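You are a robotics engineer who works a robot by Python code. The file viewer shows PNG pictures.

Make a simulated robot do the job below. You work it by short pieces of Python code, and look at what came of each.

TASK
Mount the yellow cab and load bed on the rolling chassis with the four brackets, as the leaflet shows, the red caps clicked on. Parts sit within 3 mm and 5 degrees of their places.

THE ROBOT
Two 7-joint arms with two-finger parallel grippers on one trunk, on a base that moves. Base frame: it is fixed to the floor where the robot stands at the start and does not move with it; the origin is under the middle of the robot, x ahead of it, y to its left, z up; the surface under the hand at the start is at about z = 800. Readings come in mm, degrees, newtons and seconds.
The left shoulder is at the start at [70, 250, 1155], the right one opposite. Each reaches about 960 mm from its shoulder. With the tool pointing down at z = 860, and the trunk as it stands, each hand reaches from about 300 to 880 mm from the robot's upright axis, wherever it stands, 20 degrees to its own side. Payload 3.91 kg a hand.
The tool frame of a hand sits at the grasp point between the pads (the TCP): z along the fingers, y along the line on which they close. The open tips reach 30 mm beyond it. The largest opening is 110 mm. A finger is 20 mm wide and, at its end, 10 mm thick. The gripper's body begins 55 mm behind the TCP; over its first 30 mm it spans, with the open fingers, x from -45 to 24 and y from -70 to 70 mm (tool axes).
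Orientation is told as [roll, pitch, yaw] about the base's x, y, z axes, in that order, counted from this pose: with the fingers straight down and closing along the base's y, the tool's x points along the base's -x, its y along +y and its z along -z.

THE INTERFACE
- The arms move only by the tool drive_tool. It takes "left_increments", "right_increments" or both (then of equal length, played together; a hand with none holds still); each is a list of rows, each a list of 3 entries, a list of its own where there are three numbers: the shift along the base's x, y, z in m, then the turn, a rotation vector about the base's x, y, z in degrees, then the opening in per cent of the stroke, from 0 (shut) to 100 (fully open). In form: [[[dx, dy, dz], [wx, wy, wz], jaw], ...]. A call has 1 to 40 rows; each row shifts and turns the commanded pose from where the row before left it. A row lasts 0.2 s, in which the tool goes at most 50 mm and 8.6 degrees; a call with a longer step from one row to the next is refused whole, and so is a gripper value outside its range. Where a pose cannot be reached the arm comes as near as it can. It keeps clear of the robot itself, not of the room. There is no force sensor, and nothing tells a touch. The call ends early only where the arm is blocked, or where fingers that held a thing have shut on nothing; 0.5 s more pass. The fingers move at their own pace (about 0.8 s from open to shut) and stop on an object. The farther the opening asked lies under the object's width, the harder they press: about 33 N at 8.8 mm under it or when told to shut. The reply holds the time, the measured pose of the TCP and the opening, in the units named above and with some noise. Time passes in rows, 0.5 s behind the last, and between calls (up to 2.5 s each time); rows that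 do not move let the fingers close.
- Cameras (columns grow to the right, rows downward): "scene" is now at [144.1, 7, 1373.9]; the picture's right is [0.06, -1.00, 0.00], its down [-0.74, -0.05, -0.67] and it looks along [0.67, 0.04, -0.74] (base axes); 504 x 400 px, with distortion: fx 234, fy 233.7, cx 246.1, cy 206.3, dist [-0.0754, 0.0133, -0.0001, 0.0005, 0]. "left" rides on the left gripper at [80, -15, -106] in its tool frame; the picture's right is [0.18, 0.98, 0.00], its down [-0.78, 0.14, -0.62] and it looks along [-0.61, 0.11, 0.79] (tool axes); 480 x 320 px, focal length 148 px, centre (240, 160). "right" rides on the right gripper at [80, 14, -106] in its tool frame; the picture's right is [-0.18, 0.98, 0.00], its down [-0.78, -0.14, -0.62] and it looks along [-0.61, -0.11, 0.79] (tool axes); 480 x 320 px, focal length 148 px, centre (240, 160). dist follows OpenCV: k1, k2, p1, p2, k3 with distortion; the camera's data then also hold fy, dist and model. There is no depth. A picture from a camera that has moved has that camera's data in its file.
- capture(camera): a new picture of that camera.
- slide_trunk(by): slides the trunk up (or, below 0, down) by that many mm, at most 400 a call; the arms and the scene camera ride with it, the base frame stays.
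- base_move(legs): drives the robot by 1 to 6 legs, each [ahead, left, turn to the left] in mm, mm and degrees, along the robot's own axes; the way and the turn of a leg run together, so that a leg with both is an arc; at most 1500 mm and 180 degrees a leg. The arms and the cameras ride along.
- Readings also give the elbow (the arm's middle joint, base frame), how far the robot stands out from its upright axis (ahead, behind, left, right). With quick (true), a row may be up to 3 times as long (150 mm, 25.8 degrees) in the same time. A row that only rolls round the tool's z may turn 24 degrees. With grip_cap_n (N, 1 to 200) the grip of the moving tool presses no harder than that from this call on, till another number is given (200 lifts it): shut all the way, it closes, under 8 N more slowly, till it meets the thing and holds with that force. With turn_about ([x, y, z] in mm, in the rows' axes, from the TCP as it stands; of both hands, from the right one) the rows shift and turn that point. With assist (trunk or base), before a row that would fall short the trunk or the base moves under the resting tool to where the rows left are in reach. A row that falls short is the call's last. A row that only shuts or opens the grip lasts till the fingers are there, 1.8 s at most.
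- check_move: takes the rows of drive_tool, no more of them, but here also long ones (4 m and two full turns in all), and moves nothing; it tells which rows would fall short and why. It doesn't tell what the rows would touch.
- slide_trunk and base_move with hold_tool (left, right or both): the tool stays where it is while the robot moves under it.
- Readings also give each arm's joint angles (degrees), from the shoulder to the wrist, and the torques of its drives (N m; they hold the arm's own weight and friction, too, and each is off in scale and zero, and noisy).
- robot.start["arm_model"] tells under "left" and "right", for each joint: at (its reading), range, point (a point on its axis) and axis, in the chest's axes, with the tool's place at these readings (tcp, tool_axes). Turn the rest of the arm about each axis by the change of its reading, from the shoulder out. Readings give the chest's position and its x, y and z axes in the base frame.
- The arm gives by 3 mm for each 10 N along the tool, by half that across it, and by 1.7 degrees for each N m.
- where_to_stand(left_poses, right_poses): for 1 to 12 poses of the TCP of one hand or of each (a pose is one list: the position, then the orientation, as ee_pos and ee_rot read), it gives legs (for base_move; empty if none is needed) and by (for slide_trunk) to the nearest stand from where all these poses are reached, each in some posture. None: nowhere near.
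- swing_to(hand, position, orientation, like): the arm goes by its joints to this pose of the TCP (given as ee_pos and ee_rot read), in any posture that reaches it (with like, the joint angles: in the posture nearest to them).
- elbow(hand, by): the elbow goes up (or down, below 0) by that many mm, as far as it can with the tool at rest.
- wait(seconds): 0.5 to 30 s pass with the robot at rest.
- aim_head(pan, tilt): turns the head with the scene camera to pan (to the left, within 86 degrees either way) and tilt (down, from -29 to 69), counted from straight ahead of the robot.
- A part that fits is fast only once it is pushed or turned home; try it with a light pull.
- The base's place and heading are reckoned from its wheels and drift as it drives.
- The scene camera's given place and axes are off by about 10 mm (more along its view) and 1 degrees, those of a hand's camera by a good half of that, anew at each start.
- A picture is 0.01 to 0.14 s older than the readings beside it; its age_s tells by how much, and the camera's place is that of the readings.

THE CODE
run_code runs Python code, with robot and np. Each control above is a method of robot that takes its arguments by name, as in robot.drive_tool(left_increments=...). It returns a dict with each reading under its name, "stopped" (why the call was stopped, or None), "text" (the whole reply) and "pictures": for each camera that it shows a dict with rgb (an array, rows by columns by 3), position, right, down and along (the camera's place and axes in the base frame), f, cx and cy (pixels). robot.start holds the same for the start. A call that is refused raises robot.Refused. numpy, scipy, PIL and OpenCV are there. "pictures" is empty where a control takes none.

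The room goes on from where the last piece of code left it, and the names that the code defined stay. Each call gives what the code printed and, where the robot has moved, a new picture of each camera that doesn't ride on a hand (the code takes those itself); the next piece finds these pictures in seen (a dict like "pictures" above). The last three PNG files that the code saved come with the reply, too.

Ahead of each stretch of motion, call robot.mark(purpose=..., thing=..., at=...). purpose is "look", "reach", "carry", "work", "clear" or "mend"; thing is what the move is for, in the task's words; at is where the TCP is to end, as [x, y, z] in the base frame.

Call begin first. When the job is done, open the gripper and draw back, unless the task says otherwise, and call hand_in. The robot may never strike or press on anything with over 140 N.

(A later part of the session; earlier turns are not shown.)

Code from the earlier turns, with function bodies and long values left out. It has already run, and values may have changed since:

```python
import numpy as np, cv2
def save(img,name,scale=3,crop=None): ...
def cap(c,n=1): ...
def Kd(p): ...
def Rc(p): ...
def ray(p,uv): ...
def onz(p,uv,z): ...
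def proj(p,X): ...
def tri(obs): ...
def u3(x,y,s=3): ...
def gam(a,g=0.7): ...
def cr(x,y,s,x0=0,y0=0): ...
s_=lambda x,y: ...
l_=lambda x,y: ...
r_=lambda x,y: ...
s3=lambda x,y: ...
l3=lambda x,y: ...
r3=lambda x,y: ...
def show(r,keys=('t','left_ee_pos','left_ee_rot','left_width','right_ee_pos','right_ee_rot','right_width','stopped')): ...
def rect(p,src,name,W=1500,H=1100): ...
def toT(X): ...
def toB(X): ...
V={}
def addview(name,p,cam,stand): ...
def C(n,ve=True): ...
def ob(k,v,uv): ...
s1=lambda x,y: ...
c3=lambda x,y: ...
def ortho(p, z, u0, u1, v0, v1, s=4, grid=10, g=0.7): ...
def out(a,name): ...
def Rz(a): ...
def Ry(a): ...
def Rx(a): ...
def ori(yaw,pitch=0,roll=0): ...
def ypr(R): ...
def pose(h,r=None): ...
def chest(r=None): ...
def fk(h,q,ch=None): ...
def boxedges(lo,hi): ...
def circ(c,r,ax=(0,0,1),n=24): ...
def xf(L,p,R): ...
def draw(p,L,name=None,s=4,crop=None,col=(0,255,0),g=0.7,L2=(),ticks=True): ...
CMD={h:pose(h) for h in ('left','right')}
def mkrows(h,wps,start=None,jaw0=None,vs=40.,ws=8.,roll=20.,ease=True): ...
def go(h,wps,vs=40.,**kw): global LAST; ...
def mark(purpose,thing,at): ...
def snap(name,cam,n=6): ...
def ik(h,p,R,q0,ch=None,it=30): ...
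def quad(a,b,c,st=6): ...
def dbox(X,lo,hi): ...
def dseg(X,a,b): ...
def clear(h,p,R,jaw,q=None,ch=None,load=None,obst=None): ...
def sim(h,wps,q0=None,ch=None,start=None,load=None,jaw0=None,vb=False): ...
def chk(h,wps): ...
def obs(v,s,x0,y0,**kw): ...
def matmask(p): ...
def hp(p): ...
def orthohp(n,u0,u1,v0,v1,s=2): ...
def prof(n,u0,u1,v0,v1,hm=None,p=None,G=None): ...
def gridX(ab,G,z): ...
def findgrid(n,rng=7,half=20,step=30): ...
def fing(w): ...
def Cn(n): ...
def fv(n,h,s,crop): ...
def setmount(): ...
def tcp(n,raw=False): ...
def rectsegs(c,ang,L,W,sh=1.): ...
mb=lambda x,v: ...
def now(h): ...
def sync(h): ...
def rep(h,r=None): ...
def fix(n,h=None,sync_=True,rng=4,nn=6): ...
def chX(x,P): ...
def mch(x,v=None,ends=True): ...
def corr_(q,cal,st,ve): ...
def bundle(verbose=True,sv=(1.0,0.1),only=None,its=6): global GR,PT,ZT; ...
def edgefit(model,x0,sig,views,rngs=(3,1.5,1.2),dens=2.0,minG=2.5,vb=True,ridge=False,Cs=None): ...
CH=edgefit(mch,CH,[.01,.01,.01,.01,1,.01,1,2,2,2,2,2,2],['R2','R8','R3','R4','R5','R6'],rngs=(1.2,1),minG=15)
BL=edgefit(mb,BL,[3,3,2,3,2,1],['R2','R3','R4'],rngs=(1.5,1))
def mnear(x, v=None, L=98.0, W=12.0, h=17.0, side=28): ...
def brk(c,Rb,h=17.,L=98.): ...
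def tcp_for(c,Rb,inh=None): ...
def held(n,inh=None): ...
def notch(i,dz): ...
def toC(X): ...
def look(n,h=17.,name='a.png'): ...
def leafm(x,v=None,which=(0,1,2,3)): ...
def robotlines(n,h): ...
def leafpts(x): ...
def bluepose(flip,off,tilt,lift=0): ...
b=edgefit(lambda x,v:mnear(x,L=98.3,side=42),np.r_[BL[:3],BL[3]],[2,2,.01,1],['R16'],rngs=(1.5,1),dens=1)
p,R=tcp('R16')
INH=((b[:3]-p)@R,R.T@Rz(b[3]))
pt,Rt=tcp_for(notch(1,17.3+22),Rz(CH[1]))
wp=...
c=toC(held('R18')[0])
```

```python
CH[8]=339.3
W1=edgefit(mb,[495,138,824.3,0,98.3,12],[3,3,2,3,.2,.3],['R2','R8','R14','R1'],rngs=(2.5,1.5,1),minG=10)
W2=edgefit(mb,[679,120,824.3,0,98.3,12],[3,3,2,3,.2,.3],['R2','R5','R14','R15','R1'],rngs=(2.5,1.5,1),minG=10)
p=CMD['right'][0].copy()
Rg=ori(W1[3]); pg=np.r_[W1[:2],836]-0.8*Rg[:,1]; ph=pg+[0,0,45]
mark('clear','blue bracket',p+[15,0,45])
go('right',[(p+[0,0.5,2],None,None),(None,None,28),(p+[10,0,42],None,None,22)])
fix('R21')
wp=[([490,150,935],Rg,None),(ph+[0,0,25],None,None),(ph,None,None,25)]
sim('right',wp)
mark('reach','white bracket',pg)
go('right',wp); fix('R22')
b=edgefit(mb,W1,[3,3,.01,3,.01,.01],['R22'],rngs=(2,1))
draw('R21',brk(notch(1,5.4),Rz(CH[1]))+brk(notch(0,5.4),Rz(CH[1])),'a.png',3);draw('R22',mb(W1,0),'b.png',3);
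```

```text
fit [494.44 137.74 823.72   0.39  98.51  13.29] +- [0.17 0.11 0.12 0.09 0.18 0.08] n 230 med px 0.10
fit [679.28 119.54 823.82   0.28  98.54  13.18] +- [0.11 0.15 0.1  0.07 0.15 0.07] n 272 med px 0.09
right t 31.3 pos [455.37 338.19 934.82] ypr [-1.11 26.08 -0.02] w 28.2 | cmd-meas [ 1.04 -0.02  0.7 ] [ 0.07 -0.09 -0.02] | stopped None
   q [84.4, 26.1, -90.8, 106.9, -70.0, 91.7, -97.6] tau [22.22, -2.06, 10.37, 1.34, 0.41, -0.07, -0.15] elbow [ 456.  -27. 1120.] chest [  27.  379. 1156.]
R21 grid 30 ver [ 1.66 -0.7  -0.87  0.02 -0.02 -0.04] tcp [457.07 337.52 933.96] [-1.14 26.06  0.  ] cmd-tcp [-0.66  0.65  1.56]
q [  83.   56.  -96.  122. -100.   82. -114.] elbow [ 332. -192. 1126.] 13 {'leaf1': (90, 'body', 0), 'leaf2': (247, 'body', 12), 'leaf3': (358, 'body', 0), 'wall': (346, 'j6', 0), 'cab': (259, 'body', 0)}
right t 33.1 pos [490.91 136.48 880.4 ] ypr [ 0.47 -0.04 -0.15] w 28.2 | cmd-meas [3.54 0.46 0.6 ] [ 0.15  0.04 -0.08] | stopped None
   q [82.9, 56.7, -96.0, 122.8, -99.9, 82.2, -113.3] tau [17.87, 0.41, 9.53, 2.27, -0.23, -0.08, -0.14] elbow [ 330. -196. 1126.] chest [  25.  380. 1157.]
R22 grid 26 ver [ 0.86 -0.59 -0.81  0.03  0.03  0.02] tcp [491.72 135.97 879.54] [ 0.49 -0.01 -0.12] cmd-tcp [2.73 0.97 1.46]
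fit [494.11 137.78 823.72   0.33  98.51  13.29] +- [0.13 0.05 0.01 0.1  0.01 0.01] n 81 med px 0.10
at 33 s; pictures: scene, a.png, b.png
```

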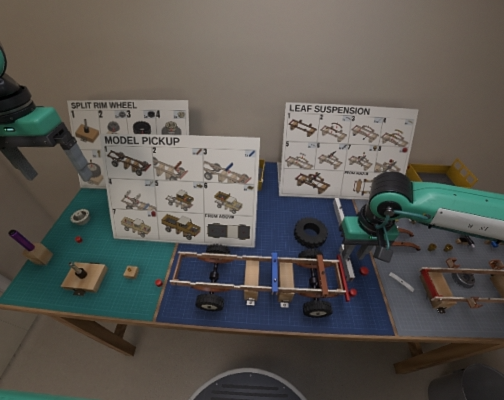

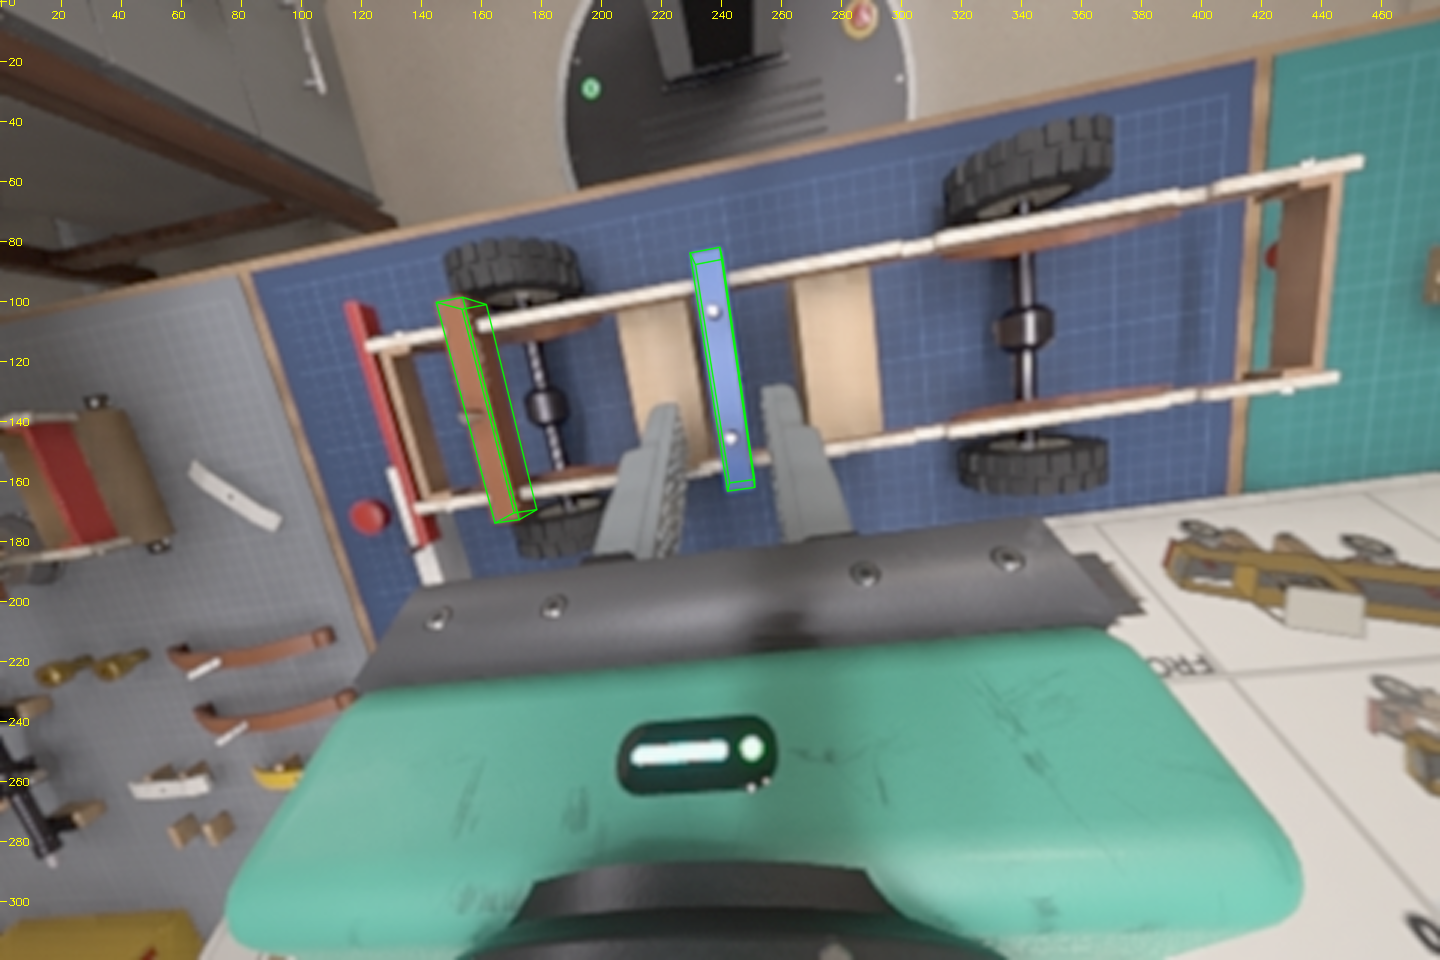

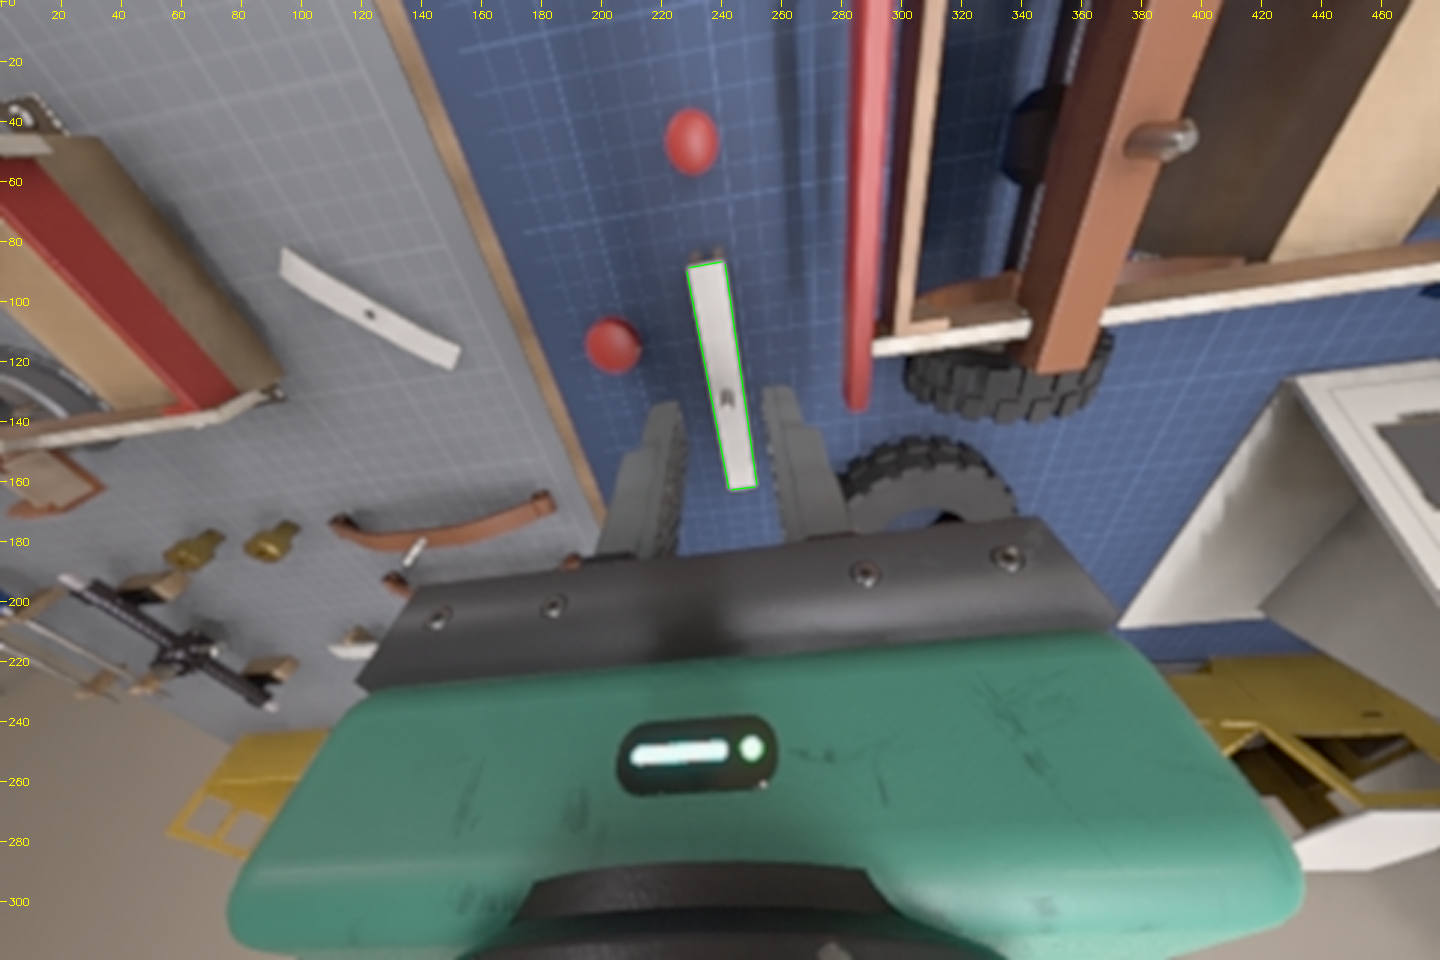

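```python
def grab_white(W,n1,n2):
    global INH
    Rg=ori(W[3]); pg=np.r_[W[:2],839.5]-0.8*Rg[:,1]
    go('right',[(pg+[0,0,20],Rg,None,22),(pg,Rg,None,10)]); fix(n1)
    b=edgefit(mb,W,[3,3,.01,3,.01,.3],[n1],rngs=(2,1),minG=10)
    px=np.round(proj(C(n1),W[:3]-[38,0,0])).astype(int); col=V[n1]['rgb'][px[1],px[0]].astype(int); print(col)
    if np.linalg.norm(b[:2]-W[:2])>1.5 or col[0]<140:
        draw(n1,mb(W,0),'a.png',3); return False
    go('right',[(None,None,0)]); fix(n2)
    b=edgefit(lambda x,v:mnear(x,L=98.7,W=12.7,side=36),b[:4],[2,2,.01,.3],[n2],rngs=(1.5,1),dens=1,minG=10)
    p,R=tcp(n2); INH=((b[:3]-p)@R,R.T@Rz(b[3])); print('in hand',INH[0],b[3]-ypr(R)[0]); return True
def mends(x,v):
    S=[]
    for i in (2,3):
        for sd in (-1,1):
            for e in (-1,1): S.append([[sd*38-1.2,x[i-2]-380+e*x[2]/2,0],[sd*38+1.2,x[i-2]-380+e*x[2]/2,0]])
    return chX(CH,S)
if grab_white(np.r_[b[:2],W1[2:]],'R23','R24'):
    CH[9]=424.3; CH[10]=524.3
    p,R=CMD['right']; pt,Rt=tcp_for(notch(3,26+30),Rz(CH[1]))
    wp=[(p+[0,0,30],None,None,16),(p+[-5,3,100],None,None),([470,200,960],None,None),(pt+[0,-30,12],Rt,None),(pt,Rt,None,20)]
    sim('right',wp); chk('right',wp)
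    mark('carry','white bracket',pt-[0,0,42])
    go('right',wp); look('R25',26); draw('R25',mch(CH),'b.png',3)
    out(np.vstack([ortho(n,CH[2],380,480,400,560,6,10) for n in ('R21','R25')]),'c.png')
```

```text
right t 34.0 pos [496.15 138.51 838.66] ypr [ 0.48  0.12 -0.15] w 28.2 | cmd-meas [-2.04 -1.53  0.84] [ 0.15 -0.12 -0.09] | stopped None
   q [80.5, 55.2, -99.1, 120.2, -103.5, 78.3, -113.4] tau [17.75, 0.02, 9.81, 2.62, -0.21, -0.19, -0.12] elbow [ 336. -186. 1112.] chest [  25.  379. 1156.]
R23 grid 18 ver [ 0.53 -0.72  0.74  0.03 -0.01  0.01] tcp [496.7  137.85 839.41] [ 0.49  0.12 -0.11] cmd-tcp [-2.59 -0.88  0.09]
fit [494.2  137.85 823.72   0.46  98.51  12.84] +- [0.12 0.04 0.01 0.08 0.01 0.08] n 96 med px 0.18
[166 159 156]
right t 34.8 pos [496.06 138.79 839.01] ypr [ 0.48  0.17 -0.17] w 11.3 | cmd-meas [ 0.64 -0.94  0.4 ] [ 0.05 -0.05  0.  ] | stopped None
   q [80.5, 55.1, -99.1, 120.2, -103.5, 78.3, -113.3] tau [18.06, -0.08, 9.9, 2.49, -0.1, -0.18, -0.15] elbow [ 336. -186. 1112.] chest [  25.  379. 1156.]
R24 grid 23 ver [ 0.5  -0.53  0.8   0.01 -0.    0.  ] tcp [496.56 138.27 839.81] [ 0.48  0.16 -0.16] cmd-tcp [ 0.14 -0.42 -0.4 ]
fit [494.38 138.98 823.72   0.86] +- [0.08 0.09 0.01 0.16] n 92 med px 0.11
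in hand [ 2.13  0.78 16.09] 0.373724951088052
q [ 89.  -1. -93. 101. -91.  88. -77.] elbow [ 491.  159. 1148.] 27 {'leaf1': (129, 'fing', 17), 'leaf2': (233, 'body', 0), 'leaf3': (334, 'body', 26), 'wall': (376, 'up', 23), 'cab': (283, 'body', 0)}
16 every row is in reach
right t 38.6 pos [430.9  525.96 943.33] ypr [-1.2  -0.1   0.01] w 11.2 | cmd-meas [ 0.31 -2.43 -0.36] [-0.17  0.26  0.23] | stopped None
   q [89.7, -1.2, -92.1, 101.8, -91.0, 87.9, -75.6] tau [22.39, -1.22, 11.28, 0.7, -0.19, -0.29, -0.19] elbow [ 490.  156. 1148.] chest [  25.  380. 1151.]
R25 grid 28 ver [-0.54 -0.5  -0.57 -0.    0.02  0.05] tcp [430.35 525.53 942.74] [-1.15 -0.08  0.01] cmd-tcp [ 0.86 -2.    0.24]
held at [ -0.81 526.35  55.76] [ 0.17 -0.25 -0.18]
at 39 s; pictures: scene, a.png, b.png, c.png
```

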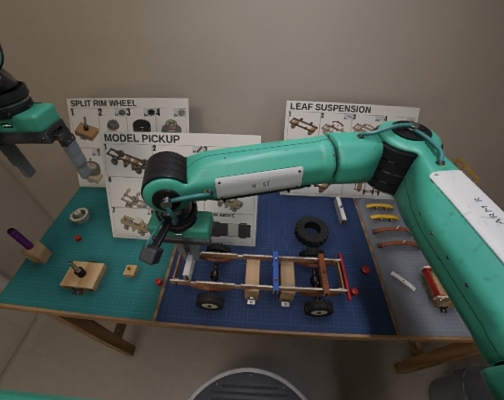

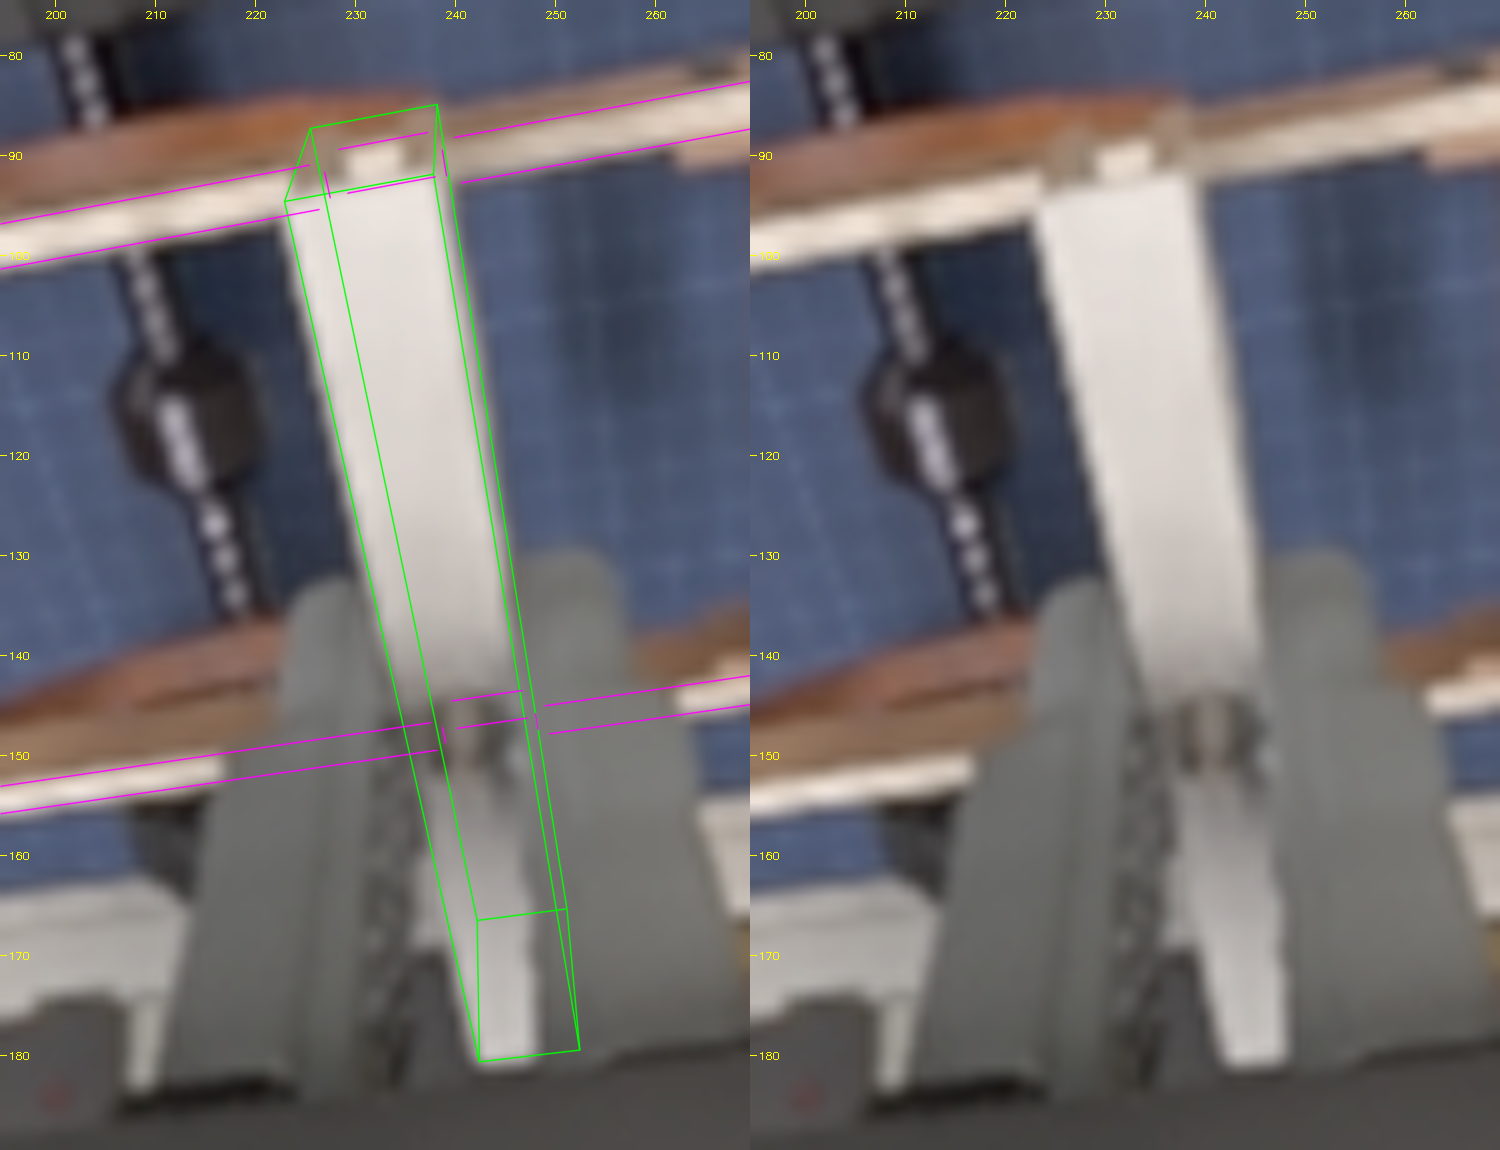

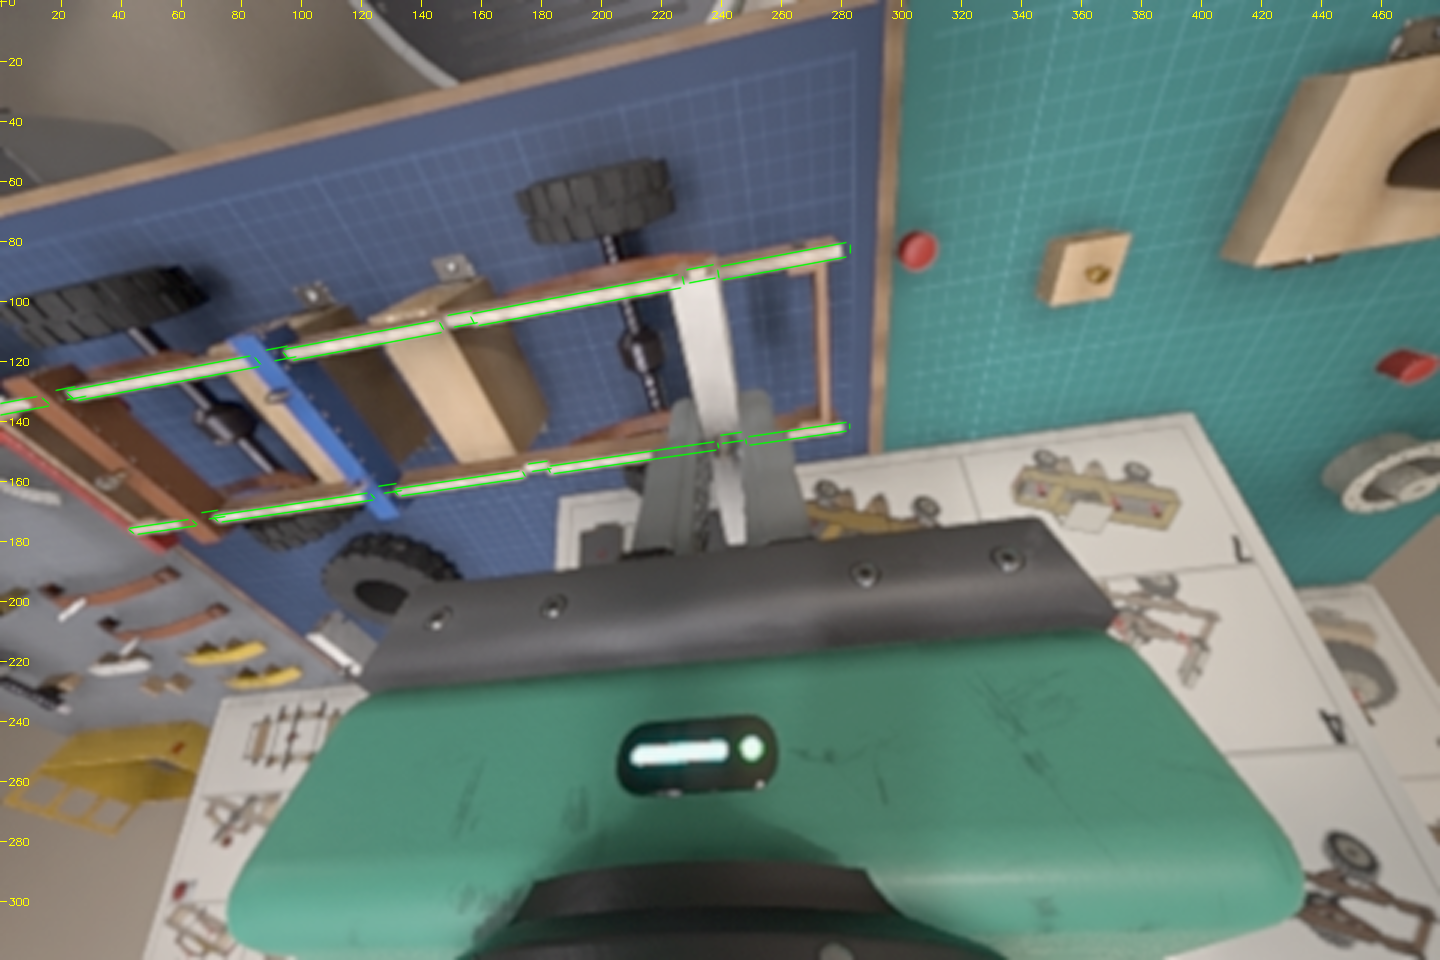

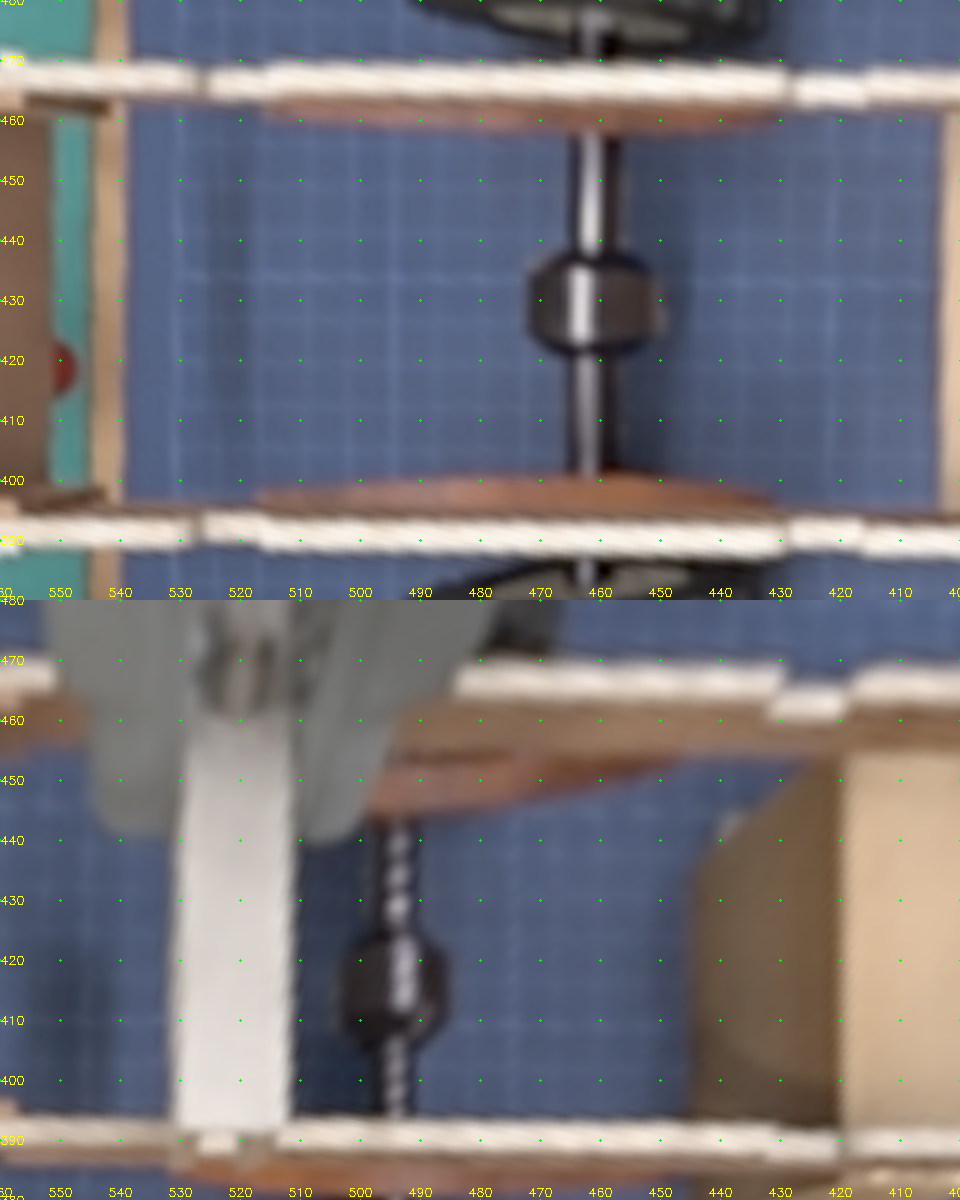

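```python
CH[9]=423.7; CH[10]=523.7
def seat(i,h,n0):
    go('right',[(*tcp_for(notch(i,h+10),Rz(CH[1])),None,14),(*tcp_for(notch(i,h+3.3),Rz(CH[1])),None,7)])
    look(f'R{n0}',h); c=toC(held(f'R{n0}')[0])
    if not(abs(c[0])<2.5 and abs(c[1]-CH[7+i])<2.5): return
    mark('work','white bracket',tcp_for(notch(i,h-12),Rz(CH[1]))[0])
    go('right',[(*tcp_for(notch(i,h+2),Rz(CH[1])),None),(*tcp_for(notch(i,h-4),Rz(CH[1])),None,3.1)])
    look(f'R{n0+1}',h); c=toC(held(f'R{n0+1}')[0])
    if c[2]>h-3 or abs(c[0])>1.2: return
    go('right',[(CMD['right'][0]+[-.8*c[0],0,-1],None,None),(CMD['right'][0]+[-.8*c[0],0,(h-14)-c[2]],None,None,3.1)])
    look(f'R{n0+2}',h,'b.png')
seat(3,26,26)
```

```text
right t 39.7 pos [431.18 522.4  916.43] ypr [-0.97  0.52 -0.17] w 11.2 | cmd-meas [ 0.02  0.53 -0.15] [ 0.01 -0.35  0.  ] | stopped None
   q [87.7, -0.6, -94.2, 101.8, -92.8, 86.3, -76.1] tau [21.77, -2.09, 10.62, 1.44, -0.11, -0.2, -0.08] elbow [ 494.  153. 1133.] chest [  25.  380. 1151.]
R26 grid 26 ver [ 0.08 -1.6   0.1  -0.   -0.05 -0.09] tcp [431.34 520.67 916.6 ] [-1.06  0.46 -0.18] cmd-tcp [-0.14  2.25 -0.32]
held at [  0.08 521.45  29.64] [-0.01  0.3  -0.09]
right t 40.6 pos [431.   523.3  909.59] ypr [-1.14  0.05 -0.21] w 11.2 | cmd-meas [ 0.2  -0.38 -0.61] [0.06 0.12 0.17] | stopped None
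   q [87.3, -1.1, -94.9, 101.4, -93.8, 85.9, -75.9] tau [22.13, -2.82, 11.49, 0.91, -0.09, -0.17, -0.11] elbow [ 492.  157. 1133.] chest [  25.  380. 1151.]
R27 grid 23 ver [ 0.33 -0.34 -0.22  0.01 -0.01  0.05] tcp [431.36 523.06 909.38] [-1.09  0.04 -0.2 ] cmd-tcp [-0.16 -0.14 -0.4 ]
held at [  0.2  523.83  22.4 ] [-0.04 -0.13 -0.12]
right t 41.8 pos [431.32 522.09 901.01] ypr [-0.92  0.12 -0.31] w 11.2 | cmd-meas [-0.12  0.97 -2.02] [ 0.11 -0.09 -0.17] | stopped None
   q [86.6, -1.2, -95.6, 101.1, -94.4, 85.3, -76.2] tau [19.11, -2.76, 9.41, 0.9, -0.25, -0.73, -0.14] elbow [ 491.  156. 1125.] chest [  25.  380. 1151.]
R28 grid 25 ver [ 0.12  0.9  -0.33  0.05 -0.   -0.03] tcp [431.45 523.04 900.67] [-0.94  0.12 -0.26] cmd-tcp [-0.24  0.02 -1.69]
held at [  0.25 523.79  13.69] [-0.1  -0.04  0.03]
at 42 s; pictures: scene, a.png, b.png
```

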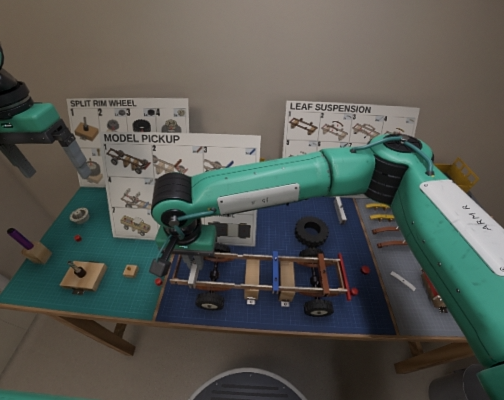

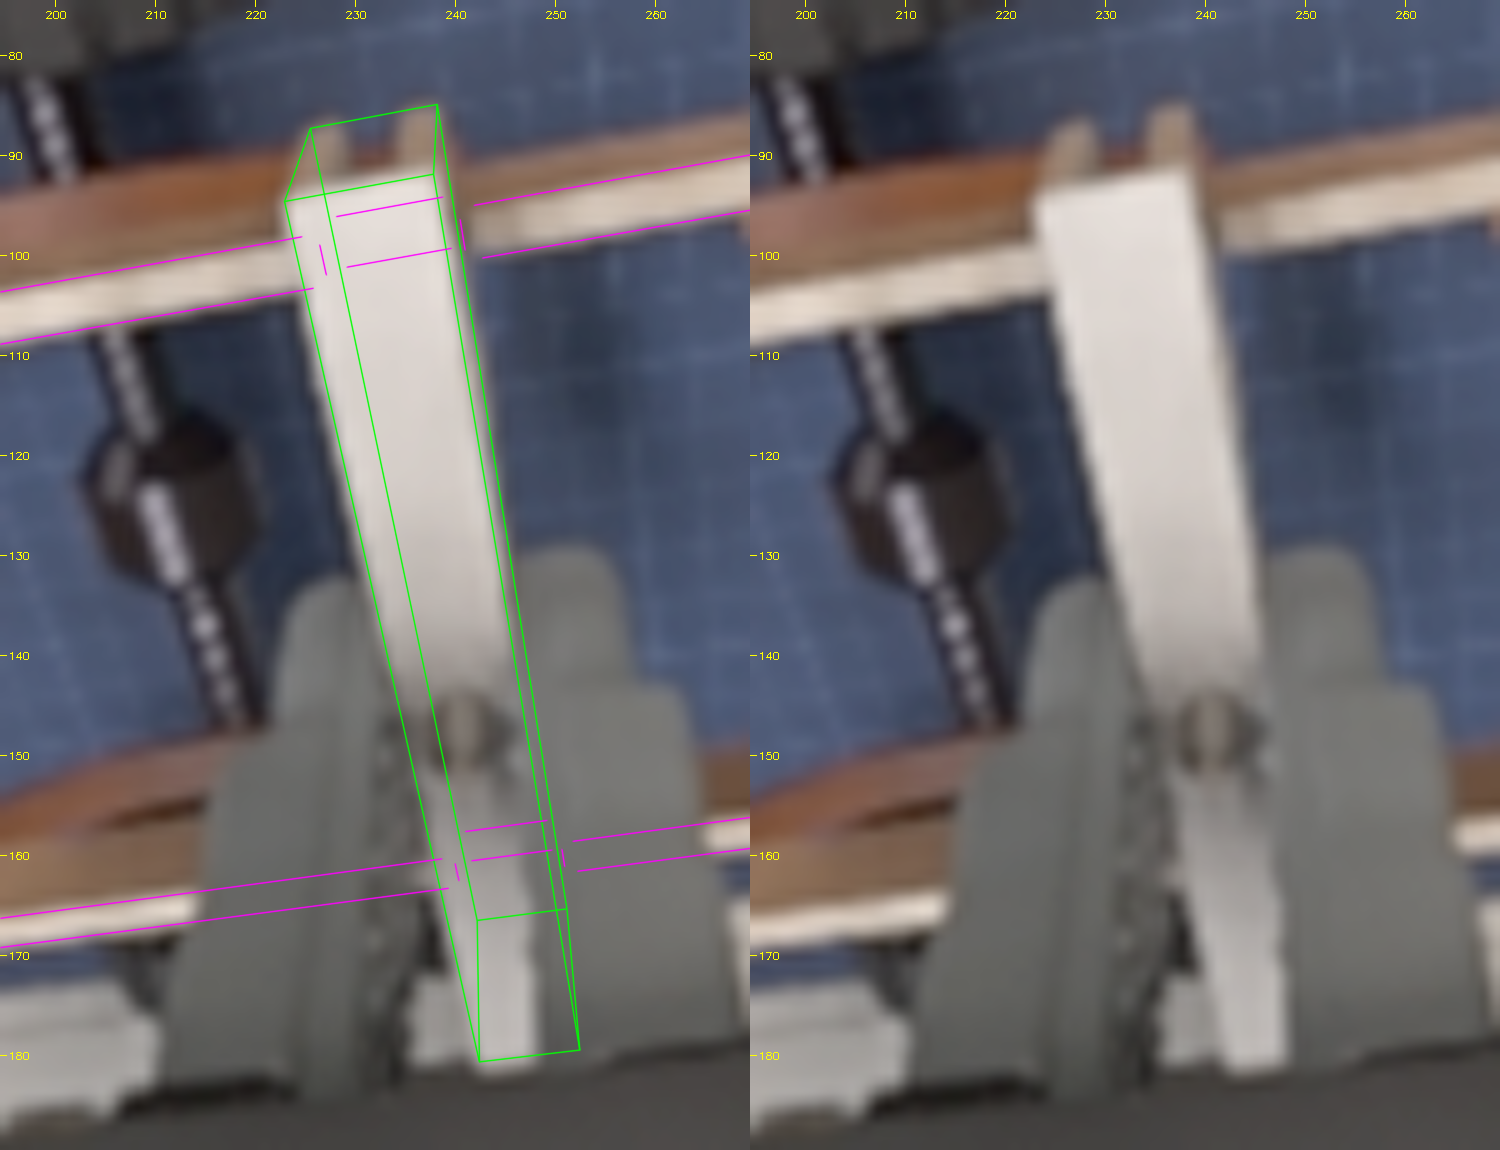

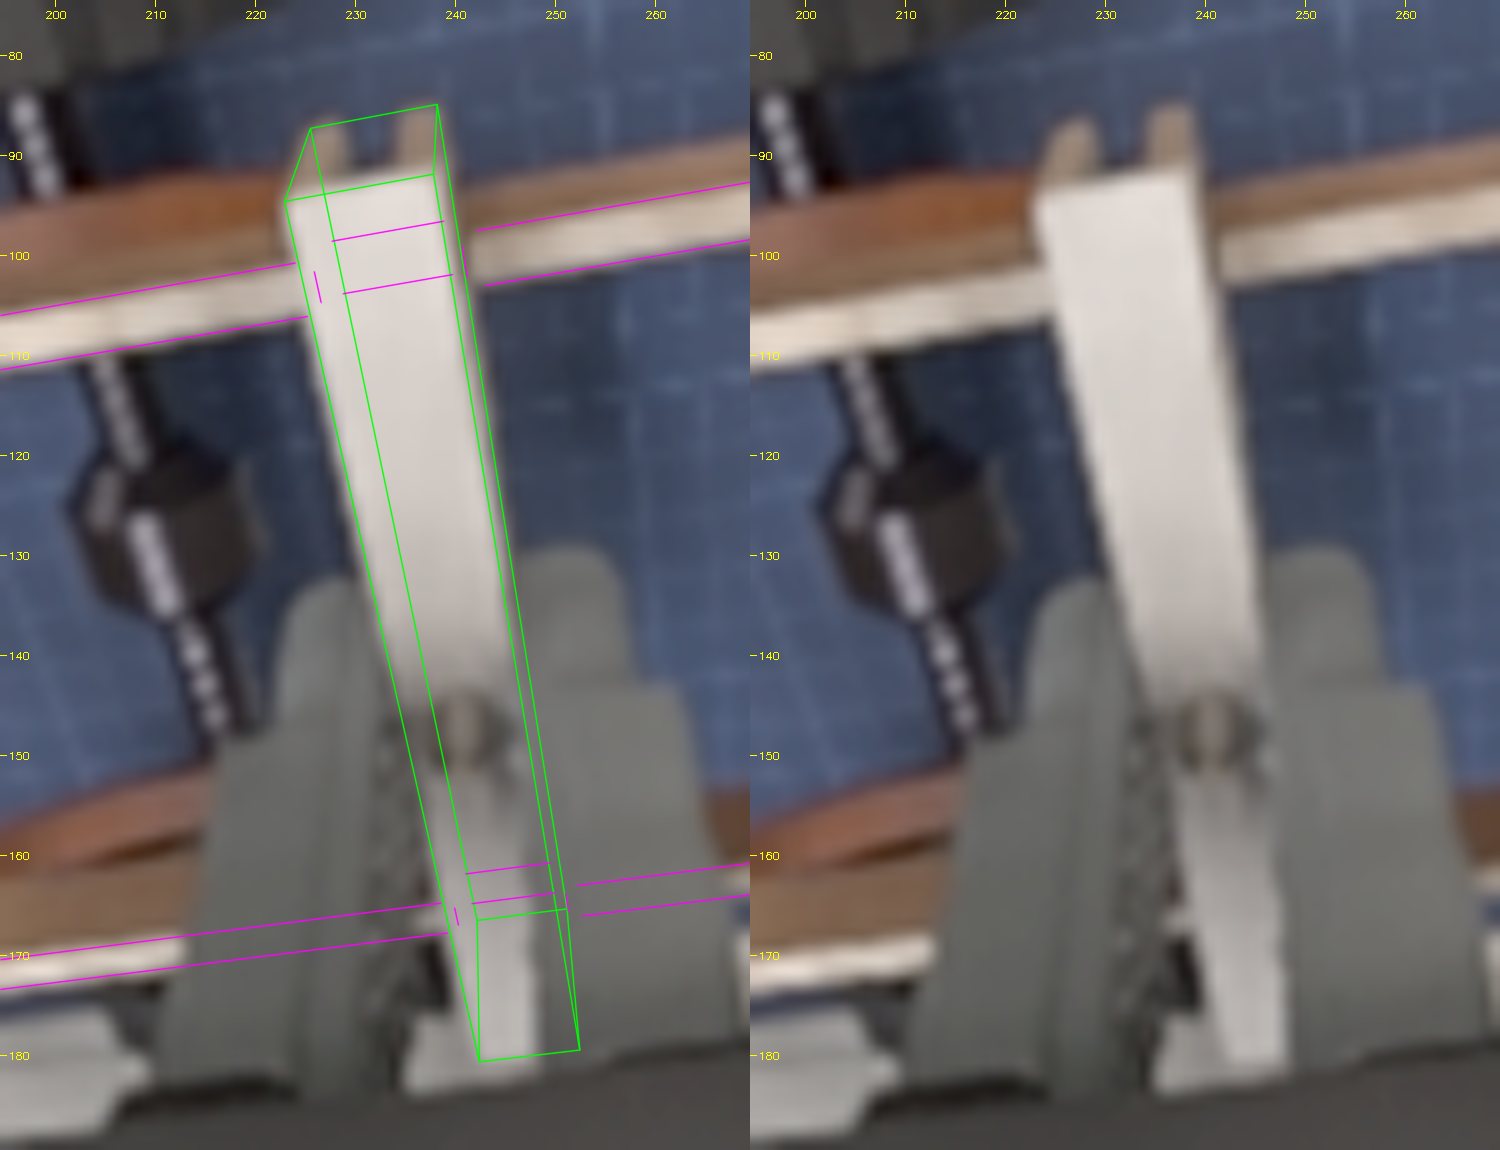

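```python
p=CMD['right'][0].copy()
Rg=ori(W2[3]); pg=np.r_[W2[:2],839.5]-0.8*Rg[:,1]; ph=pg+[0,0,42]
mark('clear','white bracket',p+[0,0,50])
go('right',[(p+[0,0,1.7],None,None),(None,None,28),(p+[0,0,50],None,None,25)])
fix('R29')
wp=[([480,310,955],None,None),(ph+[-10,10,28],Rg,None),(ph,None,None,20)]
sim('right',wp)
mark('reach','white bracket',pg)
go('right',wp); fix('R30')
b=edgefit(mb,W2,[3,3,.01,3,.01,.01],['R30'],rngs=(2,1),minG=10)
draw('R29',brk(notch(3,13.8),Rz(CH[1]),26),'a.png',3);draw('R30',mb(W2,0),'b.png',3);
```

```text
right t 43.2 pos [432.25 525.02 948.68] ypr [-0.96  0.1  -0.44] w 28.2 | cmd-meas [-0.81 -1.98  2.  ] [0.18 0.02 0.02] | stopped None
   q [90.2, -1.1, -91.6, 101.5, -90.1, 88.5, -76.2] tau [22.46, -1.4, 11.18, 1.34, -0.03, -0.09, -0.2] elbow [ 493.  158. 1153.] chest [  25.  380. 1151.]
R29 grid 31 ver [-0.24 -0.53  0.02  0.09 -0.    0.01] tcp [432.02 524.68 948.67] [-0.95  0.1  -0.35] cmd-tcp [-0.58 -1.64  2.  ]
q [  85.   42.  -95.   86.  -93.   82. -136.] elbow [ 403. -122. 1124.] 28 {'leaf1': (82, 'body', 15), 'leaf2': (76, 'fing', 27), 'leaf3': (334, 'body', 0), 'wall': (206, 'j6', 27), 'cab': (201, 'body', 27)}
right t 46.8 pos [679.11 115.81 881.33] ypr [ 0.19 -0.11  0.11] w 28.2 | cmd-meas [0.18 2.93 0.17] [-0.11  0.11  0.09] | stopped None
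   q [84.6, 43.0, -93.2, 86.8, -93.6, 82.6, -135.7] tau [24.44, -0.76, 10.74, 1.72, -0.13, -0.17, -0.11] elbow [ 398. -128. 1121.] chest [  25.  378. 1150.]
R30 grid 49 ver [-0.16  0.12 -0.12  0.01 -0.01 -0.02] tcp [678.97 115.92 881.23] [ 0.17 -0.13  0.13] cmd-tcp [0.32 2.81 0.27]
fit [679.06 119.42 823.81   0.27  98.54  13.18] +- [0.13 0.05 0.01 0.1  0.01 0.01] n 82 med px 0.09
at 47 s; pictures: scene, a.png, b.png
```

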